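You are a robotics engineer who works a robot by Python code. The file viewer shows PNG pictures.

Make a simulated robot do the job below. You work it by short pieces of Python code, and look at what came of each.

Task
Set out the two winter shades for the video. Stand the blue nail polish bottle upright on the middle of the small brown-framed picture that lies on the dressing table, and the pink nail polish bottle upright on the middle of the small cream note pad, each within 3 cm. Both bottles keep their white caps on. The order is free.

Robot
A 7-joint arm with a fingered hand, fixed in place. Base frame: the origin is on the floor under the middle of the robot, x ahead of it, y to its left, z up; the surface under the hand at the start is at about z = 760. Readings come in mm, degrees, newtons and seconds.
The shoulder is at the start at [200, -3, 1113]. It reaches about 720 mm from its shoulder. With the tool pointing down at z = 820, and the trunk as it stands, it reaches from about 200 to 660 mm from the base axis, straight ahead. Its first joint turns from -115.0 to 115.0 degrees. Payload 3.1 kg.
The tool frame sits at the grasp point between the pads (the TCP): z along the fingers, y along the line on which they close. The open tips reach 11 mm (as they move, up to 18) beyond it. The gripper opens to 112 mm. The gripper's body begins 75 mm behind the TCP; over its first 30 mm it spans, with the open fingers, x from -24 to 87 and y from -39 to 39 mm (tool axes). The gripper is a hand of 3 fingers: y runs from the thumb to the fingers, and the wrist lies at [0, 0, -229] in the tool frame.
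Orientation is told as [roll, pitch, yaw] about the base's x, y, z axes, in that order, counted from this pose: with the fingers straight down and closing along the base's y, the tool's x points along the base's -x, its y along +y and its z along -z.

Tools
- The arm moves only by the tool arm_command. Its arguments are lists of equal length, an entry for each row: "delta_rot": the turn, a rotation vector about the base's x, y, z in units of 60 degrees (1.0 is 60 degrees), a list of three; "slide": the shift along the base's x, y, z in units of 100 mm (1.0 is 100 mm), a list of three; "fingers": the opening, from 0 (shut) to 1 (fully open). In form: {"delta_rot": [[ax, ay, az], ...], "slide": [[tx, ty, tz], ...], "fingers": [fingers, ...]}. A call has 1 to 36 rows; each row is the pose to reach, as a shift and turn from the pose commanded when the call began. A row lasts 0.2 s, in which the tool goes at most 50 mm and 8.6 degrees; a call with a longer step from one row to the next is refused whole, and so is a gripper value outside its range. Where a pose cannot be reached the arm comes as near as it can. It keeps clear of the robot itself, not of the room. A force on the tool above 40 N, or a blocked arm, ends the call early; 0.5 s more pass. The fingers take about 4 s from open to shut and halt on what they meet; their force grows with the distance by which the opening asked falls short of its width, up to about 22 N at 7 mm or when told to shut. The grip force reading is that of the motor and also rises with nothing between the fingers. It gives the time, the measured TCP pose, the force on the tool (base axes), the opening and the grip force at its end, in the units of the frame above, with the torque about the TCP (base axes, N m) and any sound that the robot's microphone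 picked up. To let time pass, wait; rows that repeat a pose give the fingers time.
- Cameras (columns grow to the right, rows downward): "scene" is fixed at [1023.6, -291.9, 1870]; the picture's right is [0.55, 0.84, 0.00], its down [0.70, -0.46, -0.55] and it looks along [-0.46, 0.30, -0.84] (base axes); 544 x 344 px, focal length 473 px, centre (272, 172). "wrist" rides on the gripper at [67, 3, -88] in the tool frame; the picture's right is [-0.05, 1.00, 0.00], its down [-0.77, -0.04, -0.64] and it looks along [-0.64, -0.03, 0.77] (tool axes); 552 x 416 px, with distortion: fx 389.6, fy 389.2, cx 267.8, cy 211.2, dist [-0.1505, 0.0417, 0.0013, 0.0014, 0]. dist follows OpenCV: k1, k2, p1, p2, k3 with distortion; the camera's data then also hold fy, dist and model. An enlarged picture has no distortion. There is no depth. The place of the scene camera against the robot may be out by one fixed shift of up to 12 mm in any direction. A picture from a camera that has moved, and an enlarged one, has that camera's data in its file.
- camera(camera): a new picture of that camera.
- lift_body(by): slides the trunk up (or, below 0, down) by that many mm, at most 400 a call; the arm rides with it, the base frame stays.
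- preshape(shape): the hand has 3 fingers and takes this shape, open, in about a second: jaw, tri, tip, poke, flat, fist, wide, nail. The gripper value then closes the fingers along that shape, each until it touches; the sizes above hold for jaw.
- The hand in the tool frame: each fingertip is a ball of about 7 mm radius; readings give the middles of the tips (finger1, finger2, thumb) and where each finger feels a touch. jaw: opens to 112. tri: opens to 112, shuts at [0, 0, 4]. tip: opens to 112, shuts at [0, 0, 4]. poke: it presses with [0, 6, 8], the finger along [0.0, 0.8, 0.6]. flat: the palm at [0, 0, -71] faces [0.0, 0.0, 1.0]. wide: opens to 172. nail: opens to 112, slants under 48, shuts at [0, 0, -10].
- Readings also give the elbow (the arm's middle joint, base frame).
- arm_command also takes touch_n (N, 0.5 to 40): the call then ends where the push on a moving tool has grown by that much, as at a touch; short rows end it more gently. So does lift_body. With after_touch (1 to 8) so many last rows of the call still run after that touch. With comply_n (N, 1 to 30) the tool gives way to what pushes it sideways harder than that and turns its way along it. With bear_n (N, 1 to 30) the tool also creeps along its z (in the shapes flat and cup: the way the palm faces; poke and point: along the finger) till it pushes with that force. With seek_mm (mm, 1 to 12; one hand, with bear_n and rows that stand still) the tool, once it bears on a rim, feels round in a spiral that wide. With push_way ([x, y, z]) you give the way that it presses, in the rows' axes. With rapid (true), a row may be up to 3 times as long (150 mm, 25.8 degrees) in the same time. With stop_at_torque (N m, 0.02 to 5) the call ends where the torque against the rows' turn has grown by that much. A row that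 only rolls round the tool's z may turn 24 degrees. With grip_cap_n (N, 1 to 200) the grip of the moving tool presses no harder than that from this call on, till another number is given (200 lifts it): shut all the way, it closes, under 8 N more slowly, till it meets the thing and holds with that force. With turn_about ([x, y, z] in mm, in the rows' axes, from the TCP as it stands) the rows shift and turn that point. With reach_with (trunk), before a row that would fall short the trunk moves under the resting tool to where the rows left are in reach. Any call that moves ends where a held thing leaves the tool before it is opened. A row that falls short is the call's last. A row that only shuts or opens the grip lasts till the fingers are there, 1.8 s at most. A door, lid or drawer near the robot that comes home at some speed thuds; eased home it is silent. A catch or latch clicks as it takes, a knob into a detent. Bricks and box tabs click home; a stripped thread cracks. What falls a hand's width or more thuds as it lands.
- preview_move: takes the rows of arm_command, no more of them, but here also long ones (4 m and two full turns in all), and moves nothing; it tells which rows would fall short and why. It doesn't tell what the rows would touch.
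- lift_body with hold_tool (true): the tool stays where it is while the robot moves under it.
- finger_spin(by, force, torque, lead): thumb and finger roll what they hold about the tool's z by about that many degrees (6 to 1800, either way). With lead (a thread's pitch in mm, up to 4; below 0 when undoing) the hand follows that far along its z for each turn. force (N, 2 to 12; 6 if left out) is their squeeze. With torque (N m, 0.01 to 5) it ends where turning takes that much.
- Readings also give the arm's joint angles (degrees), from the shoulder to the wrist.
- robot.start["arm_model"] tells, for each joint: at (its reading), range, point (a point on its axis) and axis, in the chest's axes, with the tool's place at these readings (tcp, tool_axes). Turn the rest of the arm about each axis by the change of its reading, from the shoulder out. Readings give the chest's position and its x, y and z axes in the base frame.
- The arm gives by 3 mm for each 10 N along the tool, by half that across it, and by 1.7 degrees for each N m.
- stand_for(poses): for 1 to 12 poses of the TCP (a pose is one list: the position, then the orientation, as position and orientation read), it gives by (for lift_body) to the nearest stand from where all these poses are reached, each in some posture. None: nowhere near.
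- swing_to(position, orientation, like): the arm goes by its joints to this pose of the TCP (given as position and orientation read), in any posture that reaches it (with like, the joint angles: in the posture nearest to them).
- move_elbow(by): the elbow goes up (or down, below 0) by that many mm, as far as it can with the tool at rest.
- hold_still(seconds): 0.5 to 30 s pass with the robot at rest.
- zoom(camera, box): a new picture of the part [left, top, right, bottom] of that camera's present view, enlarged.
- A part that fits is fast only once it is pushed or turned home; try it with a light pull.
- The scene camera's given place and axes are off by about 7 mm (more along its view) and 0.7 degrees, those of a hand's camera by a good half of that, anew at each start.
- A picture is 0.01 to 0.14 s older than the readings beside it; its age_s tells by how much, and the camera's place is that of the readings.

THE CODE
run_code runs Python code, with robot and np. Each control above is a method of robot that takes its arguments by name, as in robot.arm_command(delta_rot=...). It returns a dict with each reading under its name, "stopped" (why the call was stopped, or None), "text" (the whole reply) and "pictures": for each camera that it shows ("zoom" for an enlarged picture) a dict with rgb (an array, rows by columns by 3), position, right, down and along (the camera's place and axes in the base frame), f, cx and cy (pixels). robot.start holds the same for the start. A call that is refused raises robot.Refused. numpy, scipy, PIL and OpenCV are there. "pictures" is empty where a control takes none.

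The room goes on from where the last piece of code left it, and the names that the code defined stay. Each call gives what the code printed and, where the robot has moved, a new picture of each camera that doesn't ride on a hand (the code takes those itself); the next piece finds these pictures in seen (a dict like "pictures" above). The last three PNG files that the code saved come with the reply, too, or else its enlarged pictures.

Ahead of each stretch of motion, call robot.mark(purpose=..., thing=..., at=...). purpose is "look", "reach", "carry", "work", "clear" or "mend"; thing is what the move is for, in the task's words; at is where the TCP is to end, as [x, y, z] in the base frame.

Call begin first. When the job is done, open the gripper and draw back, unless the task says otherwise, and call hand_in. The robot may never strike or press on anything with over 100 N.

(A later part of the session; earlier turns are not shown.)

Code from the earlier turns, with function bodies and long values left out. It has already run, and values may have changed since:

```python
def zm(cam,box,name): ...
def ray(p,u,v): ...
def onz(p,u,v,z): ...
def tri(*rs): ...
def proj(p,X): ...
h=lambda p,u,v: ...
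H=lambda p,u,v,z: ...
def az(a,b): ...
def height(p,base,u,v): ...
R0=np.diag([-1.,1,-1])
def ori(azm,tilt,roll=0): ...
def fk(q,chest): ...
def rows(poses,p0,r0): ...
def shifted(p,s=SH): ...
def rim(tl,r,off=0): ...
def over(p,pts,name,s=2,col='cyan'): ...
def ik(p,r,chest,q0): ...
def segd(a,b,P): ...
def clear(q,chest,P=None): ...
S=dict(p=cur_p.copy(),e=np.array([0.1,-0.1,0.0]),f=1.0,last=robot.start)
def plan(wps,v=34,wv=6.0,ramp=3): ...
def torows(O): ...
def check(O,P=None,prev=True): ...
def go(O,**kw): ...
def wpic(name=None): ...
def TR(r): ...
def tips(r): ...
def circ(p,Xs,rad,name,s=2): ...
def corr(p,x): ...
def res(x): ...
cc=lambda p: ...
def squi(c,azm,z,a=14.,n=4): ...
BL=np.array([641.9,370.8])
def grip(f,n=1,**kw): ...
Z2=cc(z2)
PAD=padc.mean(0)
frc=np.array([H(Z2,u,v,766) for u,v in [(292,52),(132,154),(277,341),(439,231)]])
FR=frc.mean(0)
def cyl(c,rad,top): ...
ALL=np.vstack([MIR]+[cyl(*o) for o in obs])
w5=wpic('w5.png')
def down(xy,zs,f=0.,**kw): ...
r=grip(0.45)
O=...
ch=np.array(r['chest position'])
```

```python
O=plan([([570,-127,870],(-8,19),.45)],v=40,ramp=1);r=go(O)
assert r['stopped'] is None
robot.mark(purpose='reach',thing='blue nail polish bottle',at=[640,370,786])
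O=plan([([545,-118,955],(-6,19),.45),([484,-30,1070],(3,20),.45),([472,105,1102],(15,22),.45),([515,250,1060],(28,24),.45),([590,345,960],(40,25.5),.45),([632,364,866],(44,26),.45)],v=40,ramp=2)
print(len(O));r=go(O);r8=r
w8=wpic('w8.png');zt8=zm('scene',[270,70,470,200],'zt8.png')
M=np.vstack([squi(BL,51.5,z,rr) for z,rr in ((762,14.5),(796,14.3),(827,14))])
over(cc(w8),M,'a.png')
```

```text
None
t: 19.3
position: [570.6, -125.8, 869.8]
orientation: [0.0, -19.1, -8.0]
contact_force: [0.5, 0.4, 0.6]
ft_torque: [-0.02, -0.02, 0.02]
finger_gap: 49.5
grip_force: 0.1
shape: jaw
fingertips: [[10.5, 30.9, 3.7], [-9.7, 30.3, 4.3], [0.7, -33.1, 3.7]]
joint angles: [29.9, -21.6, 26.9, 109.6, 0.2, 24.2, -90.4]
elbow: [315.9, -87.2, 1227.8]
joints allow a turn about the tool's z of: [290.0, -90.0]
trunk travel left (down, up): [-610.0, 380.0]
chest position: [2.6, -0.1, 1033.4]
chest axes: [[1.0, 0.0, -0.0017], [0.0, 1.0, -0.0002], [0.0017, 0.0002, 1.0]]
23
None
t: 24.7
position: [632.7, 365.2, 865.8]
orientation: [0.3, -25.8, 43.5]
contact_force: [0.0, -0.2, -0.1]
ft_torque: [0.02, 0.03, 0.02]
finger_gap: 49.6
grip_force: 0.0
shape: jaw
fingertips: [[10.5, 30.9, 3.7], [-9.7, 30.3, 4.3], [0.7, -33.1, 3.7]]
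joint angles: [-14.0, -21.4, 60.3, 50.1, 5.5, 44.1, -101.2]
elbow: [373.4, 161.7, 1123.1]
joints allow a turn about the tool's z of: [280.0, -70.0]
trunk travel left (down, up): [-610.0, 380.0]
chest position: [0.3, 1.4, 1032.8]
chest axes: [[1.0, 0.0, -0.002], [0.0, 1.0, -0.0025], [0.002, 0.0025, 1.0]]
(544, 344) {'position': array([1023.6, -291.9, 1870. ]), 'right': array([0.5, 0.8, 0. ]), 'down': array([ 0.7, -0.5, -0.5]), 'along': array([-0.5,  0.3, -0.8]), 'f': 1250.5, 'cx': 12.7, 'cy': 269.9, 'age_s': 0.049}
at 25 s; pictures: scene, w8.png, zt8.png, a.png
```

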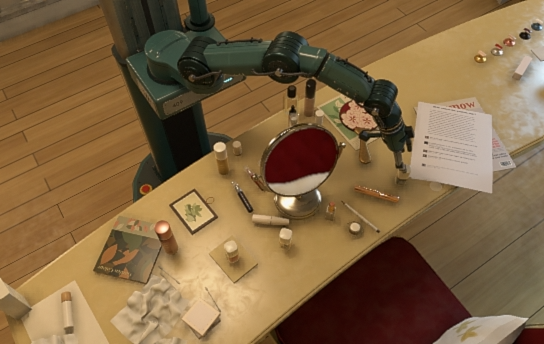

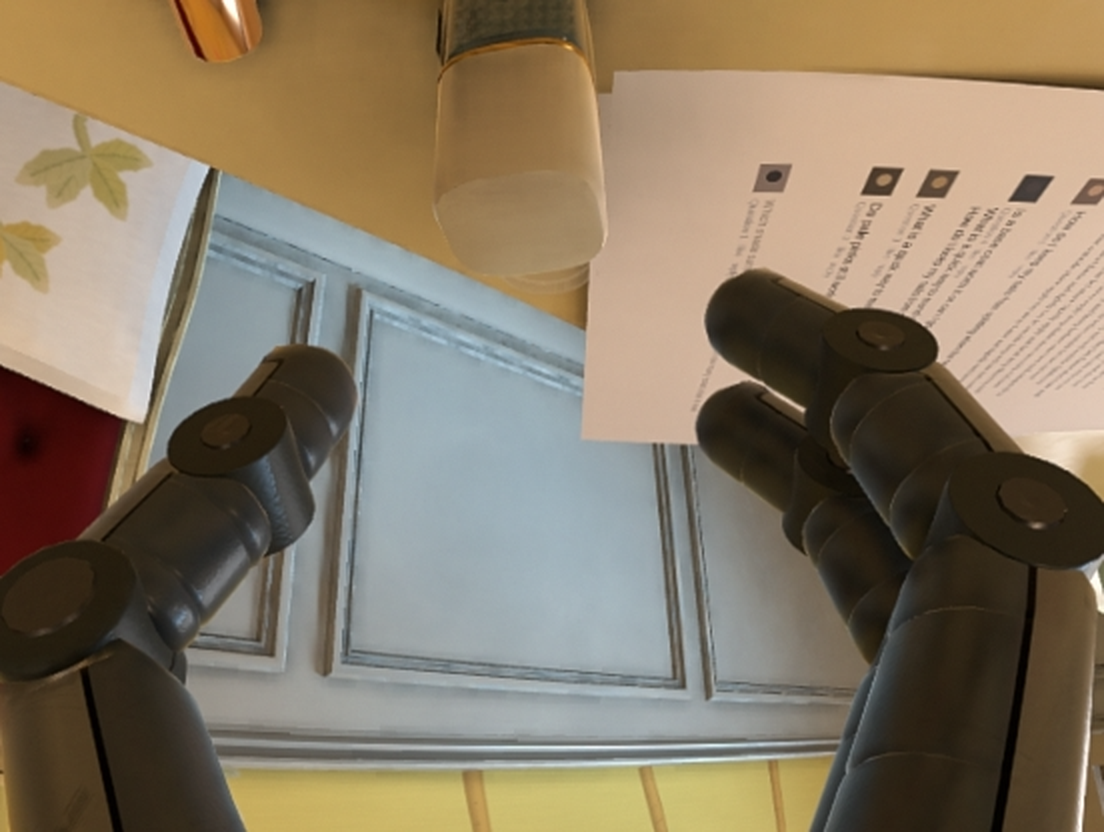

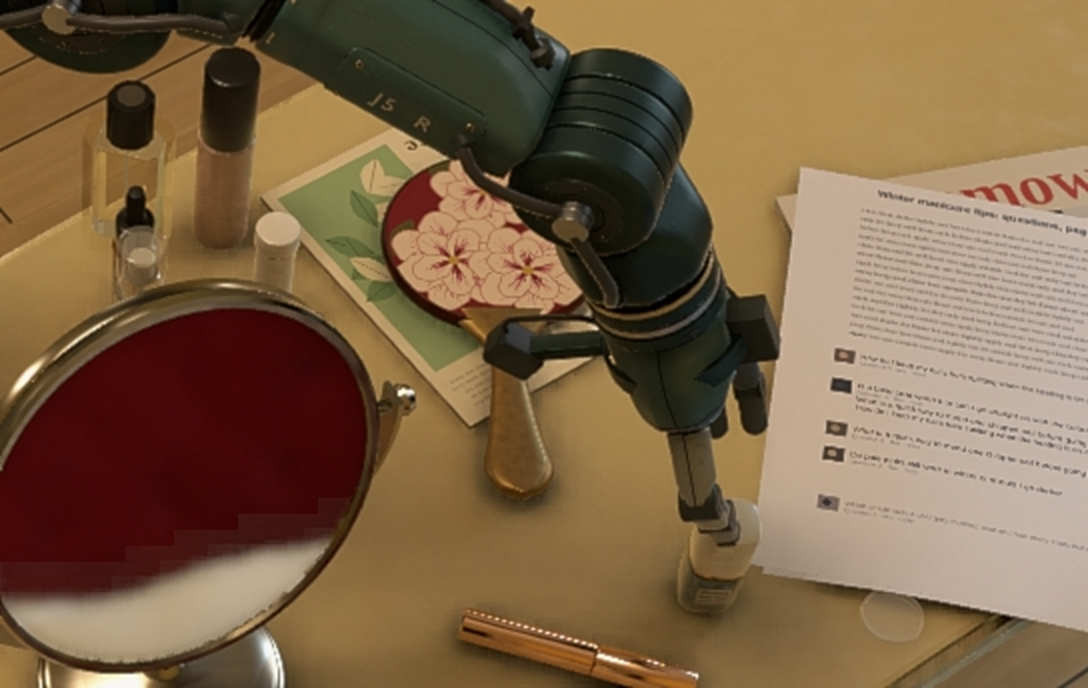

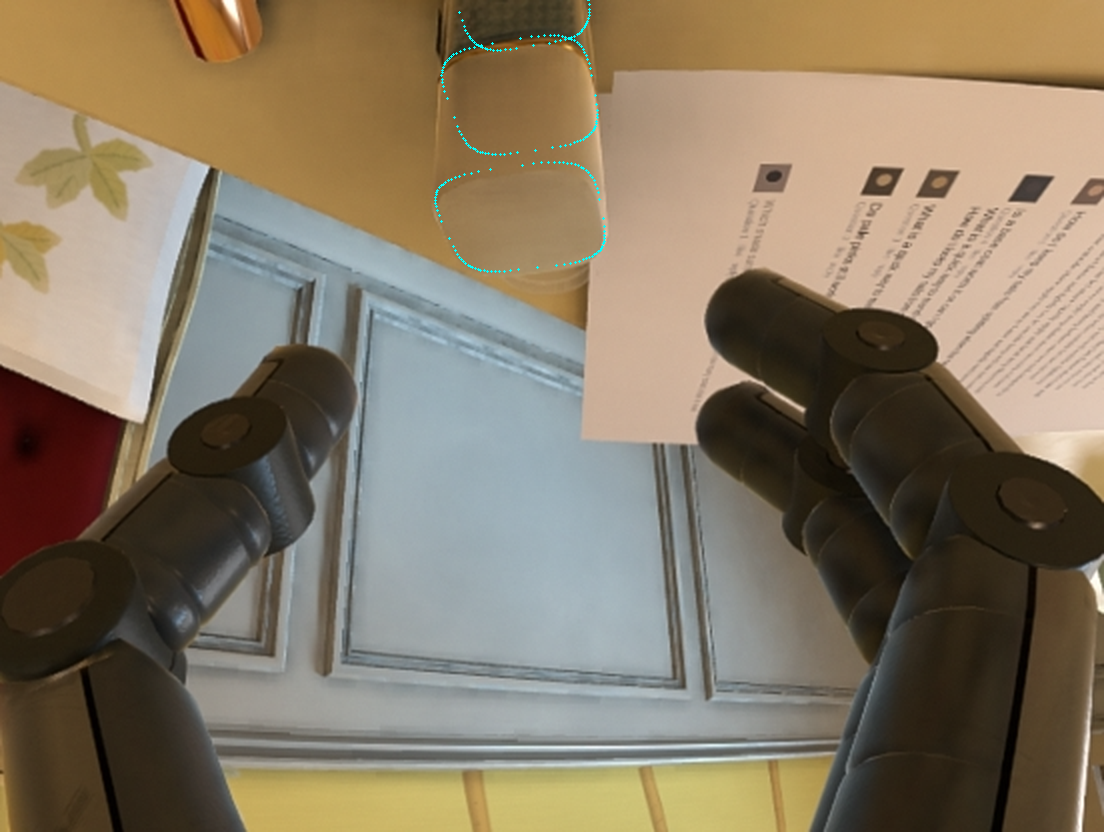

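```python
S['p']=np.array(S['last']['position'])
O=plan([([639.5,369.3,832],(44.5,25.8),.44),([640.4,369.8,787],(45,25.8),.42)],v=18,ramp=2)
check(O,ALL)
ch=np.array(S['last']['chest position']);q,e=ik(O[-1,:3],ori(*O[-1,3:6]),ch,np.array(S['last']['joint angles']))
if clear(q,ch,ALL).min()>60 and e<1:
    r=go(O);r9=r
    w9=wpic('w9.png');zt9=zm('scene',[300,90,470,197],'zt9.png')
```

```text
[634.1 366.1 860.7  44.1  26. ] [ -16.  -20.   63.   47.    5.   45. -102.] 0 [142.  99. 129. 115.  83.]
[636.8 367.7 850.6  44.2  25.9] [ -16.  -19.   65.   44.    6.   45. -103.] 0 [136.  93. 126. 113.  90.]
[639.3 369.2 834.9  44.5  25.8] [ -17.  -17.   68.   42.    6.   44. -103.] 0 [129.  85. 120. 109.  99.]
[639.9 369.5 818.9  44.7  25.8] [ -17.  -17.   71.   41.    7.   43. -104.] 0 [124.  78. 111. 103. 104.]
[640.3 369.7 803.   44.8  25.8] [ -18.  -17.   73.   40.    7.   41. -105.] 0 [120.  71. 101.  97. 111.]
[640.4 369.8 792.3  45.   25.8] [ -18.  -16.   75.   40.    7.   40. -105.] 0 [118.  67.  94.  93. 115.]
[640.4 369.8 787.   45.   25.8] [ -18.  -16.   76.   39.    7.   40. -105.] 0 [117.  66.  92.  91. 118.]
every row is in reach
fingertips at the last pose, as now bent (base frame): [[614.0, 385.0, 779.0], [626.0, 398.0, 788.0], [665.0, 346.0, 783.0]]
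None
t: 26.6
position: [639.5, 369.2, 786.4]
orientation: [0.2, -25.4, 44.5]
contact_force: [0.2, 0.1, 0.6]
ft_torque: [0.0, 0.02, -0.01]
finger_gap: 47.5
grip_force: 0.1
shape: jaw
fingertips: [[10.5, 30.9, 3.7], [-9.7, 30.3, 4.3], [-0.4, -31.2, 4.1]]
joint angles: [-16.4, -18.0, 73.9, 42.6, 7.5, 38.4, -105.1]
elbow: [387.4, 172.4, 1066.0]
joints allow a turn about the tool's z of: [290.0, -70.0]
trunk travel left (down, up): [-610.0, 380.0]
chest position: [0.3, 1.4, 1032.8]
chest axes: [[1.0, 0.0, -0.0021], [0.0, 1.0, -0.0025], [0.0021, 0.0025, 1.0]]
(544, 344) {'position': array([1023.6, -291.9, 1870. ]), 'right': array([0.5, 0.8, 0. ]), 'down': array([ 0.7, -0.5, -0.5]), 'along': array([-0.5,  0.3, -0.8]), 'f': 1512.2, 'cx': -89.6, 'cy': 263.2, 'age_s': 0.04}
at 27 s; pictures: scene, w9.png, zt9.png
```

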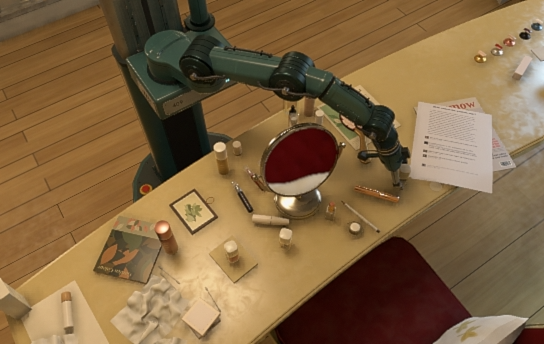

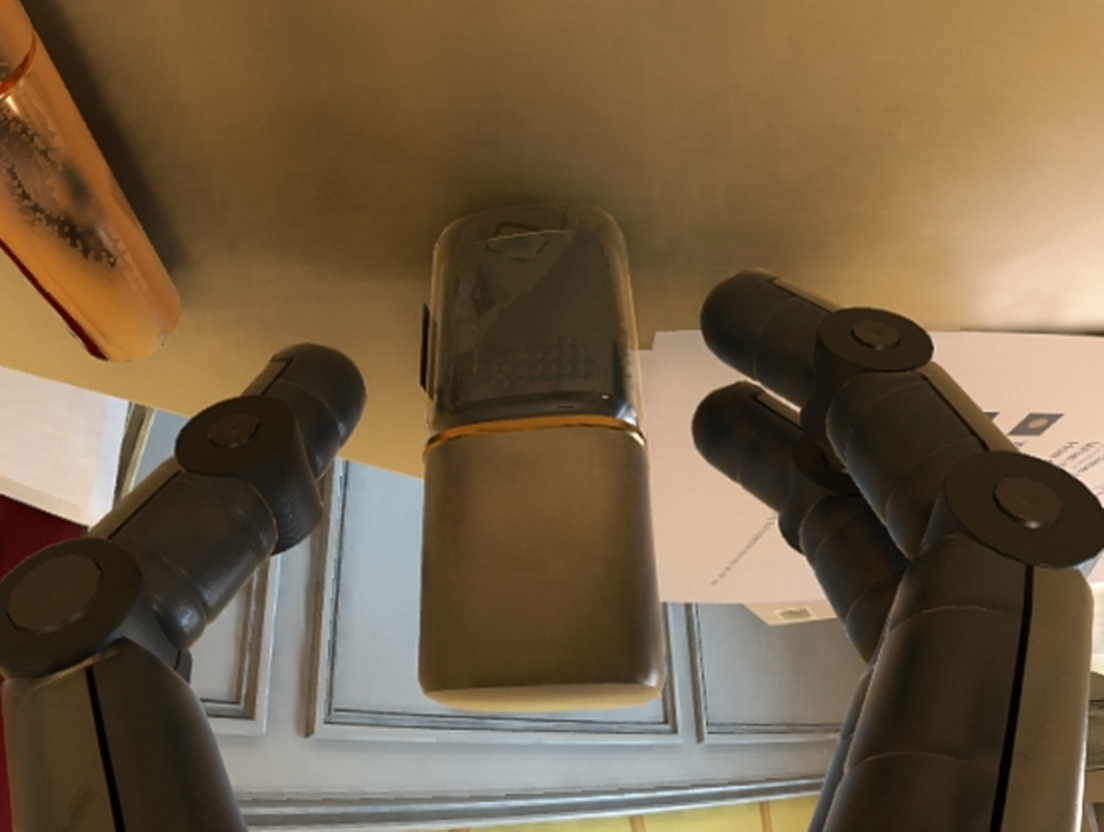

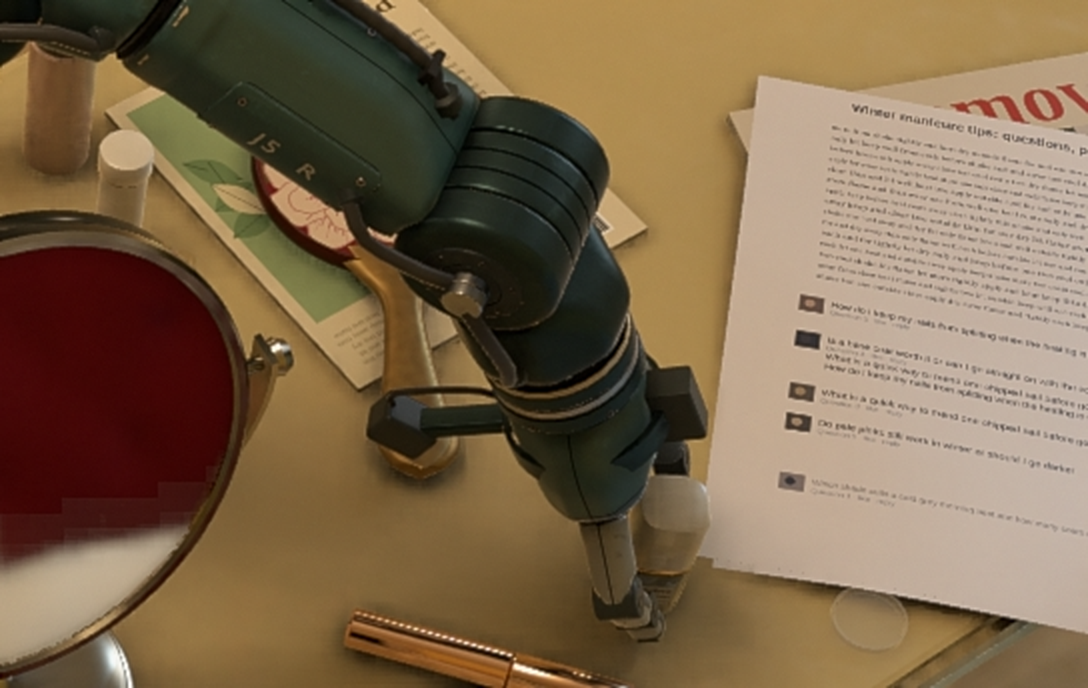

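```python
r=grip(0.0,grip_cap_n=10);r10=r
w10=wpic('w10.png')
ALL2=np.vstack([ALL,cyl(PAD,18,836)])
T=25.5
WP=[([637,368,835],(45,T),0),([592,346,962],(40,T),0),([515,250,1066],(28,T),0),([474,105,1112],(12,T),0),([458,-40,1075],(-6,T),0),([428,-132,960],(-20,T),0),([FR[0]+1,FR[1],865],(-23,T),0),([FR[0]-1.5,FR[1]+.5,812],(-23,T),0)]
O=plan(WP,v=38);check(O,ALL2)
```

```text
None
t: 28.3
position: [639.5, 369.4, 786.5]
orientation: [0.2, -25.4, 44.5]
contact_force: [0.2, -0.1, -0.5]
mean force: [-0.14, 0.06, 0.15]
ft_torque: [-0.03, 0.01, -0.03]
finger_gap: 24.3
grip_force: 9.5
shape: jaw
fingertips: [[10.0, 20.1, 3.6], [-9.6, 19.9, 4.2], [0.1, -17.2, 3.5]]
touch: [[8.4, 14.4, 4.7], [-9.0, 15.1, 3.9], [0.5, -13.0, 3.6]]
joint angles: [-16.4, -18.0, 73.9, 42.5, 7.5, 38.4, -105.1]
elbow: [387.4, 172.4, 1066.0]
joints allow a turn about the tool's z of: [290.0, -70.0]
trunk travel left (down, up): [-610.0, 380.0]
chest position: [0.4, 1.4, 1032.8]
chest axes: [[1.0, 0.0, -0.0021], [0.0, 1.0, -0.0025], [0.0021, 0.0025, 1.0]]
[640.2 369.7 796.3  45.   25.7] [ -18.  -17.   74.   40.    7.   41. -105.] 0 [118.  69.  97.  94. 113.]
[639.  369.1 814.8  45.   25.6] [ -17.  -17.   71.   42.    7.   42. -105.] 0 [123.  76. 108. 101. 105.]
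[636.  367.5 842.5  45.   25.5] [ -16.  -18.   67.   44.    6.   45. -104.] 0 [133.  89. 122. 110.  93.]
[627.5 363.9 878.4  44.2  25.5] [ -15.  -21.   59.   49.    5.   47. -101.] 0 [152. 110. 138. 119.  74.]
[614.9 358.3 912.9  42.8  25.5] [-13. -23.  52.  55.   3.  48. -98.] 0 [177. 135. 155. 124.  70.]
[600.  350.7 946.   41.   25.5] [-12. -25.  45.  60.   2.  50. -94.] 0 [202. 160. 174. 127.  84.]
[583.5 339.7 977.3  38.9  25.5] [-11. -27.  38.  65.   0.  52. -90.] 0 [206. 184. 194. 124.  92.]
[ 565.3  322.2 1004.5   36.6   25.5] [-10. -29.  30.  71.  -2.  54. -86.] 0 [205. 205. 211. 116.  97.]
[ 546.8  300.5 1028.3   33.9   25.5] [ -9. -31.  22.  77.  -3.  55. -83.] 0 [204. 224. 226. 112. 104.]
[ 529.2  275.6 1049.4   31.    25.5] [ -7. -33.  15.  83.  -5.  57. -79.] 0 [203. 241. 241.  99. 114.]
[ 513.7  247.2 1067.6   27.7   25.5] [ -6. -34.   8.  87.  -6.  60. -76.] 0 [203. 256. 256.  87. 124.]
[ 501.4  215.8 1083.2   24.1   25.5] [ -4. -34.   2.  91.  -7.  62. -74.] 0 [202. 268. 268.  77. 134.]
[ 491.1  182.7 1096.6   20.6   25.5] [ -2. -34.  -3.  94.  -7.  65. -73.] 0 [201. 281. 281.  72. 145.]
[ 482.4  148.1 1106.7   16.8   25.5] [  0. -33.  -8.  96.  -7.  68. -73.] 0 [201. 292. 292.  71. 156.]
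[ 475.2  112.1 1111.8   12.8   25.5] [  4. -32. -12.  99.  -7.  69. -73.] 0 [201. 300. 300.  73. 165.]
[ 470.1   75.4 1109.9    8.5   25.5] [  7. -32. -16. 102.  -7.  69. -73.] 0 [202. 303. 303.  75. 170.]
[ 466.7   39.1 1103.1    4.1   25.5] [ 13. -33. -18. 106.  -7.  68. -73.] 0 [204. 302. 302.  79. 173.]
[ 463.5    3.5 1092.8   -0.3   25.5] [ 23. -41. -18. 108.  -9.  66. -70.] 0 [211. 300. 300.  88. 177.]
[ 459.5  -30.8 1079.3   -4.7   25.5] [ 30. -45. -18. 112.  -9.  62. -68.] 0 [220. 298. 298. 100. 181.]
[ 453.4  -62.2 1060.6   -9.2   25.5] [ 37. -48. -18. 117. -10.  58. -66.] 0 [229. 293. 293. 114. 184.]
[ 446.5  -88.6 1035.4  -13.    25.5] [ 41. -48. -18. 123. -11.  52. -64.] 0 [235. 283. 283. 126. 185.]
[ 439.2 -110.6 1006.5  -16.4   25.5] [ 43. -47. -17. 130. -13.  44. -62.] 0 [239. 273. 273. 132. 187.]
[ 431.4 -127.4  974.3  -19.1   25.5] [ 45. -46. -16. 137. -15.  36. -59.] 0 [242. 261. 261. 134. 166.]
[ 422.7 -136.8  939.5  -21.    25.5] [ 44. -43. -13. 144. -20.  26. -54.] 0 [241. 249. 249. 109. 138.]
[ 413.4 -143.   904.1  -22.4   25.5] [ 53. -55.  -4. 147. -37.  17. -32.] 0 [257. 240. 240.  95. 112.]
[ 407.2 -145.7  867.6  -23.    25.5] [ 70. -77.  10. 141. -66.  14.   2.] 0 [291. 217. 217.  94.  91.]
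[ 405.3 -145.7  839.8  -23.    25.5] [ 85. -93.  22. 133. -79.  13.  16.] 0 [320. 191. 191.  95.  81.]
[ 404.6 -145.5  821.3  -23.    25.5] [  93. -100.   29.  127.  -85.   13.   22.] 0 [333. 175. 175.  95.  79.]
[ 404.5 -145.3  812.   -23.    25.5] [  97. -104.   32.  125.  -88.   12.   25.] 0 [337. 166. 166.  96.  79.]
every row is in reach
fingertips at the last pose, as now bent (base frame): [[406.0, -125.0, 804.0], [422.0, -132.0, 812.0], [399.0, -164.0, 809.0]]
at 28 s; pictures: scene, w10.png
```

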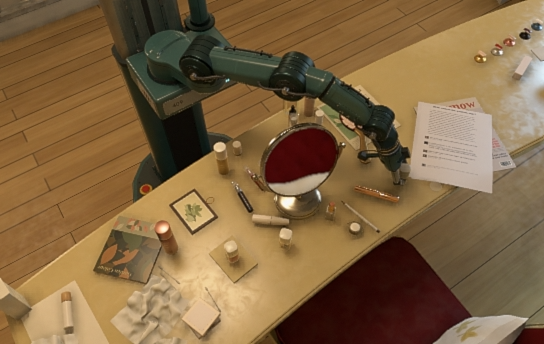

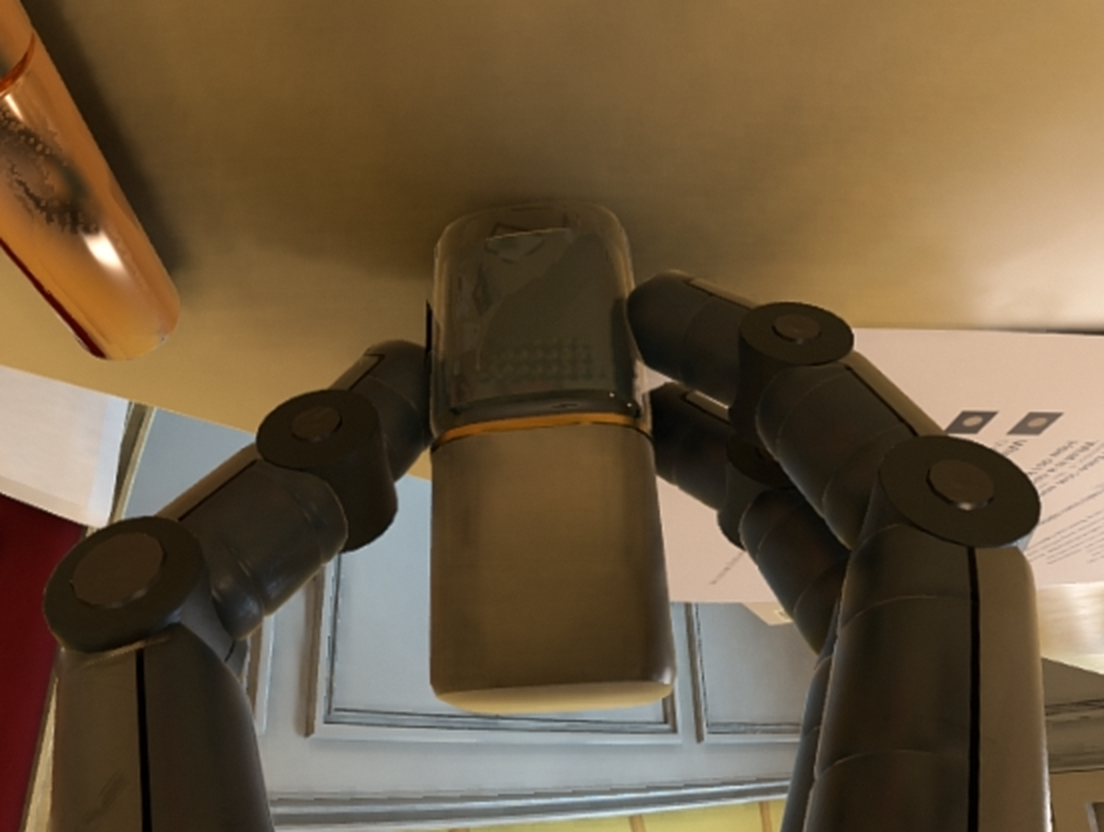

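```python
import copy
S0=dict(S)
for up in (120,170):
    S['p']=S0['p']+[0,0,up];l=dict(S0['last']);l['chest position']=np.array(l['chest position'])+[0,0,up];S['last']=l
    WP=[([595,338,1015],(39,T),0),([525,245,1080],(27,T),0),([482,105,1114],(12,T),0),([465,-40,1075],(-6,T),0),([432,-132,960],(-20,T),0),([FR[0]+2,FR[1],865],(-23,T),0),([FR[0]-1.5,FR[1]+.5,812],(-23,T),0)]
    O=plan(WP,v=38);print(up);check(O,ALL2,prev=False)
    print([round(segd(o[:3]-[0,0,25],o[:3]+[0,0,40],ALL2)) for o in O])
S.update(S0)
```

```text
120
[637.8 369.2 916.1  44.7  25.8] [ -17.  -18.   73.   42.    7.   39. -104.] 0 [191. 150. 167. 142.  81.]
[632.2 366.9 933.9  44.1  25.7] [ -15.  -20.   68.   48.    6.   39. -102.] 0 [208. 164. 177. 146.  85.]
[622.9 361.1 960.   42.9  25.6] [-13. -23.  61.  55.   4.  38. -99.] 0 [234. 185. 192. 148.  95.]
[608.2 349.4 992.7  40.9  25.5] [-11. -27.  52.  64.   2.  38. -95.] 0 [264. 209. 211. 146. 104.]
[ 590.1  333.5 1021.7   38.3   25.5] [ -9. -30.  43.  74.  -0.  37. -90.] 0 [288. 228. 228. 140. 110.]
[ 569.3  311.2 1043.8   35.2   25.5] [ -7. -33.  34.  84.  -3.  36. -84.] 0 [305. 240. 240. 132. 113.]
[ 548.8  284.8 1061.2   31.8   25.5] [ -5. -35.  26.  94.  -6.  35. -78.] 0 [307. 251. 251. 114. 118.]
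[ 530.2  255.3 1075.8   28.2   25.5] [ -3. -37.  18. 102.  -8.  35. -73.] 0 [306. 261. 261.  98. 125.]
[ 515.4  223.  1088.3   24.5   25.5] [ -1. -37.  11. 109. -10.  36. -69.] 0 [306. 270. 270.  84. 132.]
[ 503.1  189.1 1099.6   20.9   25.5] [  1. -38.   4. 115. -11.  37. -67.] 0 [306. 280. 280.  76. 141.]
[ 492.7  154.  1108.6   17.3   25.5] [  4. -38.  -2. 120. -11.  39. -66.] 0 [306. 290. 290.  72. 151.]
[ 484.3  117.5 1113.6   13.4   25.5] [  7. -38.  -7. 124. -12.  40. -65.] 0 [306. 298. 298.  72. 160.]
[ 478.4   80.3 1112.5    9.1   25.5] [ 11. -37. -11. 128. -12.  40. -65.] 0 [307. 301. 301.  74. 166.]
[ 474.6   43.4 1105.7    4.7   25.5] [ 15. -36. -13. 131. -12.  38. -66.] 0 [308. 301. 301.  77. 169.]
[ 471.3    7.4 1095.     0.2   25.5] [ 19. -35. -14. 135. -12.  35. -66.] 0 [310. 298. 298.  85. 172.]
[ 467.2  -27.5 1081.1   -4.3   25.5] [ 22. -33. -13. 138. -13.  31. -66.] 0 [312. 295. 295.  96. 176.]
[ 460.7  -59.5 1062.4   -8.8   25.5] [ 26. -31. -12. 142. -14.  26. -65.] 0 [314. 290. 290. 110. 179.]
[ 453.1  -86.6 1037.3  -12.7   25.5] [ 27. -27.  -9. 147. -18.  18. -61.] 0 [316. 281. 281. 122. 181.]
[ 445.  -109.3 1008.3  -16.2   25.5] [ 41. -44.   1. 147. -45.  12. -28.] 0 [329. 271. 271. 129. 183.]
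[ 436.3 -126.7  976.   -19.    25.5] [ 66. -74.  16. 137. -71.  12.   6.] 0 [364. 259. 259. 134. 168.]
[ 426.5 -136.5  941.   -20.9   25.5] [ 85. -94.  29. 127. -84.  12.  21.] 0 [395. 248. 248. 108. 139.]
[ 415.9 -142.8  905.3  -22.3   25.5] [ 101. -107.   41.  117.  -94.   12.   30.] 0 [418. 239. 239.  94. 113.]
[ 408.3 -145.7  868.5  -23.    25.5] [ 112. -116.   51.  110. -105.   12.   40.] 0 [412. 218. 218.  93.  92.]
[ 405.7 -145.7  840.3  -23.    25.5] [ 112. -116.   56.  108. -121.   13.   56.] 0 [391. 192. 192.  95.  81.]
[ 404.6 -145.5  821.4  -23.    25.5] [ 112. -116.   60.  106. -128.   15.   64.] 0 [377. 175. 175.  95.  79.]
[ 404.5 -145.3  812.   -23.    25.5] [ 112. -116.   62.  105. -130.   15.   66.] 0 [370. 166. 166.  96.  79.]
[171, 166, 156, 141, 128, 116, 102, 82, 66, 55, 49, 48, 50, 56, 66, 80, 97, 112, 119, 119, 98, 92, 93, 95, 95, 96]
170
[635.2 367.1 964.3  44.4  25.8] [ -16.  -19.   72.   45.    7.   38. -104.] 0 [236. 191. 200. 160. 102.]
[624.7 360.9 978.6  43.1  25.7] [ -13.  -23.   66.   54.    5.   35. -100.] 0 [259. 203. 207. 156. 107.]
[608.8 349.7 998.9  41.   25.5] [-11. -27.  58.  65.   3.  32. -95.] 0 [288. 216. 216. 149. 107.]
[ 587.3  330.8 1023.1   37.9   25.5] [ -8. -31.  48.  78.  -1.  28. -88.] 0 [314. 228. 228. 137. 109.]
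[ 566.2  307.8 1043.8   34.7   25.5] [ -6. -33.  39.  90.  -5.  26. -81.] 0 [331. 240. 240. 128. 112.]
[ 546.2  281.6 1061.9   31.4   25.5] [ -5. -35.  30. 100.  -9.  25. -75.] 0 [338. 251. 251. 112. 118.]
[ 528.6  252.2 1077.    27.9   25.5] [ -4. -36.  22. 109. -12.  24. -69.] 0 [340. 261. 261.  96. 125.]
[ 514.2  219.9 1089.5   24.2   25.5] [ -2. -36.  15. 117. -14.  24. -64.] 0 [341. 271. 271.  83. 133.]
[ 502.2  186.1 1100.5   20.6   25.5] [  0. -36.   8. 123. -16.  25. -62.] 0 [342. 281. 281.  75. 142.]
[ 492.   151.1 1109.1   17.    25.5] [  3. -36.   2. 128. -16.  26. -61.] 0 [343. 291. 291.  72. 152.]
[ 483.8  114.8 1113.7   13.1   25.5] [  6. -36.  -3. 133. -16.  27. -61.] 0 [345. 298. 298.  72. 161.]
[ 478.1   77.8 1112.1    8.8   25.5] [ 10. -35.  -6. 137. -16.  26. -60.] 0 [348. 301. 301.  74. 166.]
[ 474.4   41.1 1105.1    4.4   25.5] [ 13. -33.  -7. 140. -17.  24. -60.] 0 [352. 301. 301.  78. 169.]
[ 471.1    5.3 1094.3   -0.    25.5] [ 17. -31.  -7. 143. -18.  20. -60.] 0 [355. 298. 298.  85. 172.]
[ 466.9  -29.2 1080.3   -4.5   25.5] [ 20. -28.  -6. 146. -21.  16. -58.] 0 [356. 295. 295.  97. 176.]
[ 460.3  -60.8 1061.4   -9.    25.5] [ 30. -38.  -0. 147. -39.  11. -36.] 0 [363. 290. 290. 111. 180.]
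[ 452.8  -87.6 1036.2  -12.9   25.5] [ 49. -60.  10. 142. -68.  11.  -0.] 0 [382. 281. 281. 123. 181.]
[ 444.8 -109.9 1007.3  -16.3   25.5] [ 69. -81.  23. 133. -83.  12.  18.] 0 [409. 270. 270. 129. 183.]
[ 436.1 -127.   975.1  -19.1   25.5] [ 86. -95.  34. 123. -92.  12.  28.] 0 [432. 259. 259. 134. 167.]
[ 426.2 -136.6  940.2  -21.    25.5] [ 100. -107.   45.  115. -100.   12.   36.] 0 [450. 247. 247. 108. 138.]
[ 415.7 -142.9  904.7  -22.3   25.5] [ 111. -116.   54.  106. -107.   12.   42.] 0 [430. 239. 239.  94. 113.]
[ 408.3 -145.7  868.1  -23.    25.5] [ 112. -116.   61.  104. -126.   14.   62.] 0 [404. 217. 217.  93.  91.]
[ 405.7 -145.7  840.1  -23.    25.5] [ 112. -116.   68.  101. -134.   16.   70.] 0 [384. 192. 192.  95.  81.]
[ 404.6 -145.5  821.4  -23.    25.5] [ 112. -116.   72.   98. -137.   17.   73.] 0 [371. 175. 175.  95.  79.]
[ 404.5 -145.3  812.   -23.    25.5] [ 112. -116.   74.   96. -138.   17.   74.] 0 [364. 166. 166.  96.  79.]
[167, 157, 142, 125, 113, 99, 81, 65, 54, 49, 48, 51, 56, 66, 81, 98, 112, 119, 118, 98, 92, 93, 95, 95, 96]
at 28 s; pictures: none, as the robot has not moved
```

```python
for A in (20,32):
    off=ori(A,T).as_matrix()@R0@np.array([0,1.2,4])
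    WP=[([637,368,835],(45,T),0),([592,346,962],(40,T),0),([525,250,1070],(33,T),0),([490,105,1118],((33+A)/2,T),0),([470,-45,1080],(A,T),0),([432,-135,960],(A,T),0),([FR[0]+2,FR[1]-1,865],(A,T),0),([FR[0]-off[0],FR[1]-off[1],812],(A,T),0)]
    O=plan(WP,v=38);print(A);check(O,ALL2)
    print([round(segd(o[:3]-[0,0,25],o[:3]+[0,0,40],ALL2)) for o in O])
```

```text
20
[640.2 369.7 796.4  45.   25.7] [ -18.  -17.   74.   40.    7.   41. -105.] 0 [118.  69.  97.  94. 113.]
[639.  369.  815.   45.   25.6] [ -17.  -17.   71.   42.    7.   42. -105.] 0 [123.  76. 109. 101. 105.]
[635.9 367.5 842.9  45.   25.5] [ -16.  -18.   66.   44.    6.   45. -104.] 0 [133.  89. 123. 111.  93.]
[627.1 363.8 879.   44.1  25.5] [ -15.  -21.   59.   49.    5.   46. -101.] 0 [153. 111. 138. 119.  74.]
[614.  358.1 913.7  42.6  25.5] [-13. -23.  52.  55.   3.  48. -97.] 0 [178. 136. 156. 124.  71.]
[599.  350.4 947.1  40.8  25.5] [-12. -26.  44.  60.   2.  50. -94.] 0 [204. 161. 175. 126.  85.]
[583.4 339.  979.1  39.1  25.5] [-11. -27.  37.  65.   0.  52. -90.] 0 [206. 185. 195. 124.  92.]
[ 567.   320.9 1007.4   37.5   25.5] [-10. -29.  30.  70.  -1.  54. -88.] 0 [205. 205. 211. 116.  96.]
[ 550.8  298.5 1032.6   35.9   25.5] [ -8. -31.  23.  75.  -2.  57. -86.] 0 [204. 224. 227. 112. 101.]
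[ 535.5  272.6 1054.9   34.3   25.5] [ -6. -32.  16.  80.  -2.  59. -85.] 0 [203. 241. 241.  99. 109.]
[ 522.4  243.2 1073.9   32.6   25.5] [ -4. -33.  10.  84.  -2.  61. -85.] 0 [202. 255. 255.  87. 117.]
[ 512.3  211.  1090.1   31.    25.5] [ -1. -34.   4.  86.  -2.  64. -86.] 0 [201. 267. 267.  79. 126.]
[ 504.   177.2 1103.9   29.5   25.5] [  2. -34.  -0.  89.  -1.  67. -88.] 0 [201. 280. 280.  74. 136.]
[ 496.7  141.9 1113.9   28.1   25.5] [  6. -34.  -5.  90.   0.  69. -90.] 0 [201. 291. 291.  74. 148.]
[ 490.1  105.3 1118.    26.5   25.5] [ 10. -33.  -8.  93.   2.  70. -94.] 0 [203. 300. 300.  75. 159.]
[ 484.8   68.4 1115.1   24.7   25.5] [ 15. -33. -11.  97.   3.  69. -97.] 0 [205. 304. 304.  77. 167.]
[ 480.8   31.9 1107.8   22.8   25.5] [  20.  -33.  -13.  100.    5.   68. -101.] 0 [209. 307. 307.  82. 176.]
[ 476.8   -3.8 1097.2   21.1   25.5] [  26.  -32.  -14.  104.    7.   66. -106.] 0 [214. 309. 309.  91. 185.]
[ 471.5  -38.1 1083.4   20.    25.5] [  32.  -32.  -15.  108.    9.   63. -112.] 0 [221. 312. 312. 104. 196.]
[ 463.6  -68.8 1063.6   20.    25.5] [  37.  -32.  -15.  113.   12.   59. -119.] 0 [230. 314. 314. 117. 205.]
[ 454.9  -94.1 1037.5   20.    25.5] [  42.  -33.  -14.  119.   15.   54. -126.] 0 [238. 311. 311. 128. 208.]
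[ 445.9 -115.  1007.8   20.    25.5] [  47.  -34.  -13.  125.   19.   47. -133.] 0 [245. 306. 306. 133. 210.]
[ 436.3 -130.6  975.2   20.    25.5] [  51.  -35.  -10.  131.   23.   40. -141.] 0 [252. 301. 301. 131. 188.]
[ 426.  -138.9  940.2   20.    25.5] [  54.  -37.   -6.  137.   29.   31. -150.] 0 [259. 292. 292. 106. 168.]
[ 415.5 -144.   904.6   20.    25.5] [  59.  -42.   -0.  142.   41.   23. -163.] 0 [267. 264. 264.  93. 153.]
[ 408.3 -146.7  868.    20.    25.5] [  81.  -71.   15.  134.   55.   15. -172.] 0 [313. 237. 237.  92. 137.]
[ 405.8 -147.2  840.1   20.    25.5] [ 101.  -93.   28.  121.   56.   14. -172.] 0 [350. 217. 217.  93. 124.]
[ 404.9 -147.4  821.4   20.    25.5] [ 112. -102.   35.  114.   56.   15. -172.] 0 [360. 204. 204.  94. 118.]
[ 404.7 -147.5  812.    20.    25.5] [ 112. -103.   37.  112.   56.   14. -172.] 3 [357. 198. 198.  93. 115.]
every row is in reach
fingertips at the last pose, as now bent (base frame): [[391.0, -132.0, 804.0], [408.0, -126.0, 812.0], [412.0, -165.0, 809.0]]
[202, 194, 180, 163, 149, 136, 121, 105, 97, 87, 71, 59, 52, 50, 51, 53, 60, 72, 88, 105, 116, 123, 115, 96, 91, 92, 93, 94, 94]
32
[640.2 369.7 796.4  45.   25.7] [ -18.  -17.   74.   40.    7.   41. -105.] 0 [118.  69.  97.  94. 113.]
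[639.  369.  815.   45.   25.6] [ -17.  -17.   71.   42.    7.   42. -105.] 0 [123.  76. 109. 101. 105.]
[635.9 367.5 842.9  45.   25.5] [ -16.  -18.   66.   44.    6.   45. -104.] 0 [133.  89. 123. 111.  93.]
[627.1 363.8 879.   44.1  25.5] [ -15.  -21.   59.   49.    5.   46. -101.] 0 [153. 111. 138. 119.  74.]
[614.  358.1 913.7  42.6  25.5] [-13. -23.  52.  55.   3.  48. -97.] 0 [178. 136. 156. 124.  71.]
[599.  350.4 947.1  40.8  25.5] [-12. -26.  44.  60.   2.  50. -94.] 0 [204. 161. 175. 126.  85.]
[583.4 339.  979.1  39.   25.5] [-11. -27.  37.  65.   0.  52. -90.] 0 [206. 185. 195. 124.  92.]
[ 567.   320.9 1007.4   37.    25.5] [-10. -29.  30.  70.  -1.  54. -87.] 0 [205. 206. 212. 116.  96.]
[ 550.8  298.5 1032.6   35.1   25.5] [ -8. -31.  23.  75.  -2.  57. -85.] 0 [204. 225. 227. 112. 102.]
[ 535.5  272.6 1054.9   33.6   25.5] [ -6. -32.  16.  80.  -2.  59. -84.] 0 [203. 241. 242.  99. 110.]
[ 522.4  243.2 1073.9   32.9   25.5] [ -4. -33.  10.  84.  -2.  61. -85.] 0 [202. 255. 255.  87. 117.]
[ 512.3  211.  1090.1   32.8   25.5] [ -0. -34.   4.  86.  -1.  64. -88.] 0 [201. 267. 267.  79. 124.]
[ 504.   177.2 1103.9   32.7   25.5] [  3. -34.  -0.  88.   1.  67. -92.] 0 [201. 279. 279.  74. 134.]
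[ 496.7  141.9 1113.8   32.6   25.5] [  8. -34.  -4.  90.   3.  69. -96.] 0 [202. 290. 290.  74. 146.]
[ 490.1  105.3 1118.    32.5   25.5] [  13.  -34.   -7.   92.    5.   70. -101.] 0 [204. 299. 299.  75. 157.]
[ 484.8   68.4 1115.1   32.4   25.5] [  18.  -34.   -9.   95.    7.   70. -107.] 0 [207. 304. 304.  77. 167.]
[ 480.8   31.9 1107.8   32.2   25.5] [  24.  -34.  -11.   98.   10.   69. -114.] 0 [213. 309. 309.  82. 177.]
[ 476.8   -3.8 1097.2   32.1   25.5] [  30.  -34.  -11.  101.   13.   68. -121.] 0 [219. 313. 313.  91. 189.]
[ 471.5  -38.1 1083.4   32.    25.5] [  36.  -34.  -11.  105.   15.   66. -128.] 0 [227. 317. 317. 104. 201.]
[ 463.6  -68.8 1063.6   32.    25.5] [  41.  -34.  -11.  109.   18.   62. -135.] 0 [236. 320. 320. 117. 210.]
[ 455.   -94.1 1037.5   32.    25.5] [  46.  -34.  -10.  115.   21.   58. -142.] 0 [244. 318. 318. 128. 213.]
[ 445.9 -115.  1007.8   32.    25.5] [  50.  -34.   -8.  121.   24.   52. -150.] 0 [251. 314. 314. 133. 204.]
[ 436.3 -130.6  975.2   32.    25.5] [  54.  -35.   -6.  127.   28.   45. -158.] 0 [258. 309. 309. 131. 177.]
[ 426.  -138.9  940.2   32.    25.5] [  57.  -37.   -2.  133.   33.   38. -166.] 0 [263. 285. 285. 106. 156.]
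[ 415.4 -143.9  904.7   32.    25.5] [  71.  -55.    7.  132.   41.   29. -172.] 0 [291. 257. 257.  93. 141.]
[ 408.2 -146.7  868.1   32.    25.5] [  99.  -87.   24.  118.   44.   25. -172.] 0 [346. 229. 229.  92. 127.]
[ 406.1 -147.4  840.1   32.    25.5] [ 112. -100.   34.  108.   44.   25. -172.] 2 [362. 207. 207.  93. 116.]
[ 405.2 -147.6  821.4   32.    25.5] [ 112. -100.   38.  107.   44.   24. -172.] 9 [358. 194. 194.  92. 108.]
[ 405.1 -147.7  812.    32.    25.5] [ 112. -101.   39.  106.   44.   23. -172.] 12 [355. 186. 186.  92. 104.]
would fall short: row 28, 29 (row 28: joint 1, 7 at its end (1 is at the shoulder); short by 19.0 mm and 0.0 degrees; another posture of the arm reaches the last pose; with reach_with the robot looks for a place from which the rows are in reach)
fingertips at the last pose, as now bent (base frame): [[389.0, -136.0, 804.0], [404.0, -126.0, 812.0], [416.0, -163.0, 809.0]]
[202, 194, 180, 163, 149, 136, 121, 105, 97, 87, 71, 59, 52, 50, 51, 53, 60, 72, 88, 105, 116, 123, 115, 96, 91, 92, 93, 93, 93]
at 28 s; pictures: scene
```

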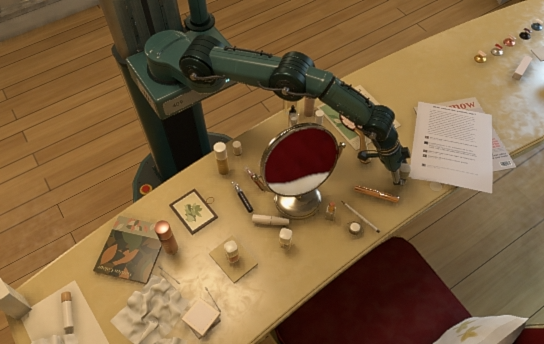

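```python
def mk(A,zend=812):
    off=ori(A,T).as_matrix()@R0@np.array([0,1.2,4]);g=lambda s:45+(A-45)*s
    return plan([([637,368,835],(45,T),0),([592,346,962],(38,T),0),([525,250,1070],(g(.2),T),0),([490,105,1118],(g(.43),T),0),([470,-45,1080],(g(.68),T),0),([432,-135,960],(g(.92),T),0),([FR[0]+2,FR[1]-1,865],(A,T),0),([FR[0]-off[0],FR[1]-off[1],zend],(A,T),0)],v=38,wv=7)
for A in (0,-15,-35,-65,-75,-85,-95):
    O=mk(A,790);q=np.array(S['last']['joint angles']);ch=np.array(S['last']['chest position']);Q=[q];Cs=[]
    for o in O:
        q,e=ik(o[:3],ori(*o[3:6]),ch,q);Q.append(q);Cs.append(clear(q,ch,ALL2))
    Q=np.array(Q);d=np.abs(np.diff(Q,axis=0))
    print(A,len(O),'end',q.round(),'travel',d.sum().round(),'maxstep',d.max().round(),'J3min',Q[:,2].min().round(),'J4max',Q[:,3].max().round(),'clear',np.min(Cs[10:],0).round())
```

```text
0 30 end [ 69. -64.  30. 146.  -6. -21. -89.] travel 747.0 maxstep 51.0 J3min -18.0 J4max 147.0 clear [201. 173. 173.  74. 112.]
-15 30 end [ 112. -114.   41.  115.  -92.    7.   17.] travel 873.0 maxstep 41.0 J3min -18.0 J4max 147.0 clear [201. 156. 156.  74.  94.]
-35 30 end [ 85. -97.  35. 129. -97.  18.  51.] travel 831.0 maxstep 30.0 J3min -18.0 J4max 147.0 clear [201. 138. 138.  74.  60.]
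-65 30 end [ 48. -61.  31. 141. -85.  25.  72.] travel 777.0 maxstep 27.0 J3min -18.0 J4max 147.0 clear [201. 129. 129.  74.  33.]
-75 30 end [ 34. -42.  31. 143. -84.  26.  76.] travel 751.0 maxstep 25.0 J3min -16.0 J4max 147.0 clear [201. 130. 130.  74.  38.]
-85 31 end [ 14. -11.  30. 144. -87.  25.  78.] travel 699.0 maxstep 18.0 J3min -14.0 J4max 145.0 clear [201. 117. 117.  74.  50.]
-95 32 end [ 10.  -4.  32. 140. -74.  27.  71.] travel 663.0 maxstep 13.0 J3min -12.0 J4max 141.0 clear [201. 103. 103.  74.  66.]
at 28 s; pictures: none, as the robot has not moved
```

```python
O=mk(-97,810);check(O,ALL2)
print(len(O),[round(segd(o[:3]-[0,0,25],o[:3]+[0,0,40],ALL2)) for o in O])
```

```text
[640.2 369.7 796.4  45.   25.7] [ -18.  -17.   74.   40.    7.   41. -105.] 0 [118.  69.  97.  95. 113.]
[639.  369.  815.3  45.   25.6] [ -17.  -17.   71.   42.    7.   42. -105.] 0 [123.  76. 109. 102. 105.]
[635.9 367.5 843.4  45.   25.5] [ -16.  -19.   66.   44.    6.   45. -104.] 0 [133.  89. 123. 111.  92.]
[626.8 363.7 879.8  43.9  25.5] [ -15.  -21.   59.   49.    5.   46. -101.] 0 [154. 112. 139. 119.  74.]
[613.6 357.9 914.7  41.9  25.5] [-14. -23.  51.  55.   3.  48. -96.] 0 [180. 137. 157. 125.  72.]
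[598.4 350.  948.4  39.2  25.5] [-13. -25.  44.  61.   1.  50. -91.] 0 [206. 163. 177. 127.  87.]
[582.6 338.2 980.6  36.   25.5] [-12. -27.  37.  66.  -2.  52. -86.] 0 [207. 188. 198. 124.  96.]
[ 566.1  319.6 1008.9   31.7   25.5] [-12. -28.  29.  71.  -4.  55. -80.] 0 [206. 211. 217. 116. 104.]
[ 549.8  296.8 1034.2   26.8   25.5] [-11. -29.  22.  76.  -7.  57. -74.] 0 [206. 232. 235. 111. 114.]
[ 534.4  270.5 1056.6   21.1   25.5] [-11. -29.  15.  81.  -9.  60. -68.] 0 [206. 250. 252.  98. 125.]
[ 521.5  240.5 1075.2   14.5   25.5] [-11. -29.   9.  84. -12.  64. -62.] 0 [205. 266. 267.  87. 136.]
[ 511.9  209.3 1090.6    7.5   25.5] [-10. -28.   4.  87. -14.  68. -56.] 0 [205. 279. 279.  78. 145.]
[ 504.2  178.2 1103.2    0.6   25.5] [-10. -27.   0.  88. -15.  71. -52.] 0 [205. 289. 289.  74. 153.]
[ 497.7  147.3 1112.5   -6.4   25.5] [ -9. -25.  -3.  89. -17.  75. -48.] 0 [204. 297. 297.  74. 159.]
[ 492.   116.7 1117.5  -13.4   25.5] [ -8. -23.  -6.  91. -18.  77. -44.] 0 [204. 301. 301.  75. 161.]
[ 487.1   86.2 1117.2  -20.3   25.5] [ -7. -22.  -8.  93. -19.  78. -40.] 0 [203. 299. 299.  76. 160.]
[ 483.2   54.6 1113.   -27.3   25.5] [ -5. -20. -10.  96. -20.  78. -37.] 0 [202. 295. 295.  79. 155.]
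[ 479.8   23.3 1105.8  -34.2   25.5] [ -3. -18. -11.  99. -21.  77. -34.] 0 [202. 288. 288.  84. 149.]
[ 476.4   -6.6 1096.4  -41.2   25.5] [ -0. -15. -12. 102. -22.  76. -30.] 0 [201. 280. 280.  92. 141.]
[ 472.4  -33.4 1085.6  -48.2   25.5] [  1. -13. -12. 105. -23.  75. -26.] 0 [201. 271. 271. 102. 134.]
[ 467.2  -56.4 1073.2  -55.1   25.5] [  3. -11. -12. 108. -24.  73. -22.] 0 [201. 261. 261. 112. 127.]
[ 460.9  -77.9 1055.7  -62.1   25.5] [  4.  -9. -11. 112. -25.  71. -16.] 0 [201. 247. 247. 121. 118.]
[ 453.7  -98.  1033.4  -69.    25.5] [  5.  -7. -10. 116. -26.  67. -10.] 0 [201. 231. 231. 130. 108.]
[ 445.5 -116.1 1006.7  -76.    25.5] [  6.  -4.  -8. 121. -28.  63.  -3.] 0 [201. 212. 212. 133.  99.]
[ 436.2 -130.8  974.6  -82.9   25.5] [  6.  -2.  -4. 126. -30.  57.   5.] 0 [201. 190. 190. 131.  93.]
[ 425.7 -139.2  939.3  -89.2   25.5] [  6.  -0.   0. 131. -33.  51.  15.] 0 [201. 166. 166. 106.  90.]
[ 415.1 -144.5  903.5  -94.5   25.5] [  6.   1.   6. 135. -38.  45.  25.] 0 [201. 145. 145.  92.  92.]
[ 408.1 -146.7  866.5  -97.    25.5] [  7.   2.  13. 138. -45.  37.  37.] 0 [201. 126. 126.  92.  86.]
[ 405.9 -146.1  838.2  -97.    25.5] [  7.   1.  19. 140. -54.  32.  48.] 0 [202. 113. 113.  94.  73.]
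[ 405.1 -144.8  819.4  -97.    25.5] [  7.   0.  24. 140. -60.  30.  56.] 0 [202. 107. 107.  96.  69.]
[ 405.  -143.9  810.   -97.    25.5] [  8.  -0.  26. 140. -64.  29.  61.] 0 [202. 104. 104.  97.  69.]
every row is in reach
fingertips at the last pose, as now bent (base frame): [[426.0, -140.0, 802.0], [424.0, -158.0, 810.0], [387.0, -144.0, 807.0]]
31 [202, 194, 179, 162, 149, 136, 120, 105, 97, 86, 70, 59, 52, 50, 50, 52, 56, 63, 73, 86, 98, 110, 117, 124, 115, 95, 91, 92, 94, 96, 96]
at 28 s; pictures: scene
```

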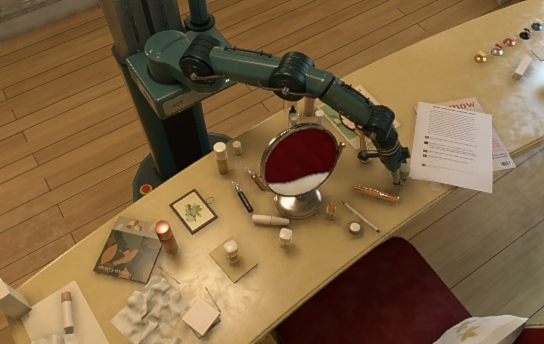

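```python
robot.mark(purpose='carry',thing='blue nail polish bottle',at=[405,-144,791])
r=go(O);r11=r
w11=wpic('w11.png');zt11=zm('scene',[135,160,265,250],'zt11.png')
over(cc(w11),np.vstack([np.linspace(frc[i],frc[(i+1)%4],60) for i in range(4)]+[FR[None]]),'a.png')
```

```text
None
t: 34.9
position: [404.0, -143.8, 811.8]
orientation: [-0.1, -25.8, -96.9]
contact_force: [0.0, -0.3, -0.6]
ft_torque: [0.0, 0.0, 0.0]
finger_gap: 23.1
grip_force: 9.2
shape: jaw
fingertips: [[9.9, 19.2, 4.3], [-9.6, 19.9, 4.2], [0.0, -18.5, 3.5]]
touch: [[8.2, 14.9, 4.2], [-9.0, 15.1, 4.8], [-0.6, -13.5, 4.2]]
joint angles: [7.1, 0.7, 25.8, 140.6, -64.5, 28.6, 60.5]
elbow: [330.1, -34.7, 1232.4]
joints allow a turn about the tool's z of: [110.0, -230.0]
trunk travel left (down, up): [-610.0, 380.0]
chest position: [0.8, 1.2, 1033.3]
chest axes: [[1.0, 0.0, -0.0018], [0.0, 1.0, -0.0007], [0.0018, 0.0007, 1.0]]
(544, 344) {'position': array([1023.6, -291.9, 1870. ]), 'right': array([0.5, 0.8, 0. ]), 'down': array([ 0.7, -0.5, -0.5]), 'along': array([-0.5,  0.3, -0.8]), 'f': 1806.3, 'cx': 547.2, 'cy': 45.9, 'age_s': 0.041}
at 35 s; pictures: scene, w11.png, zt11.png, a.png
```

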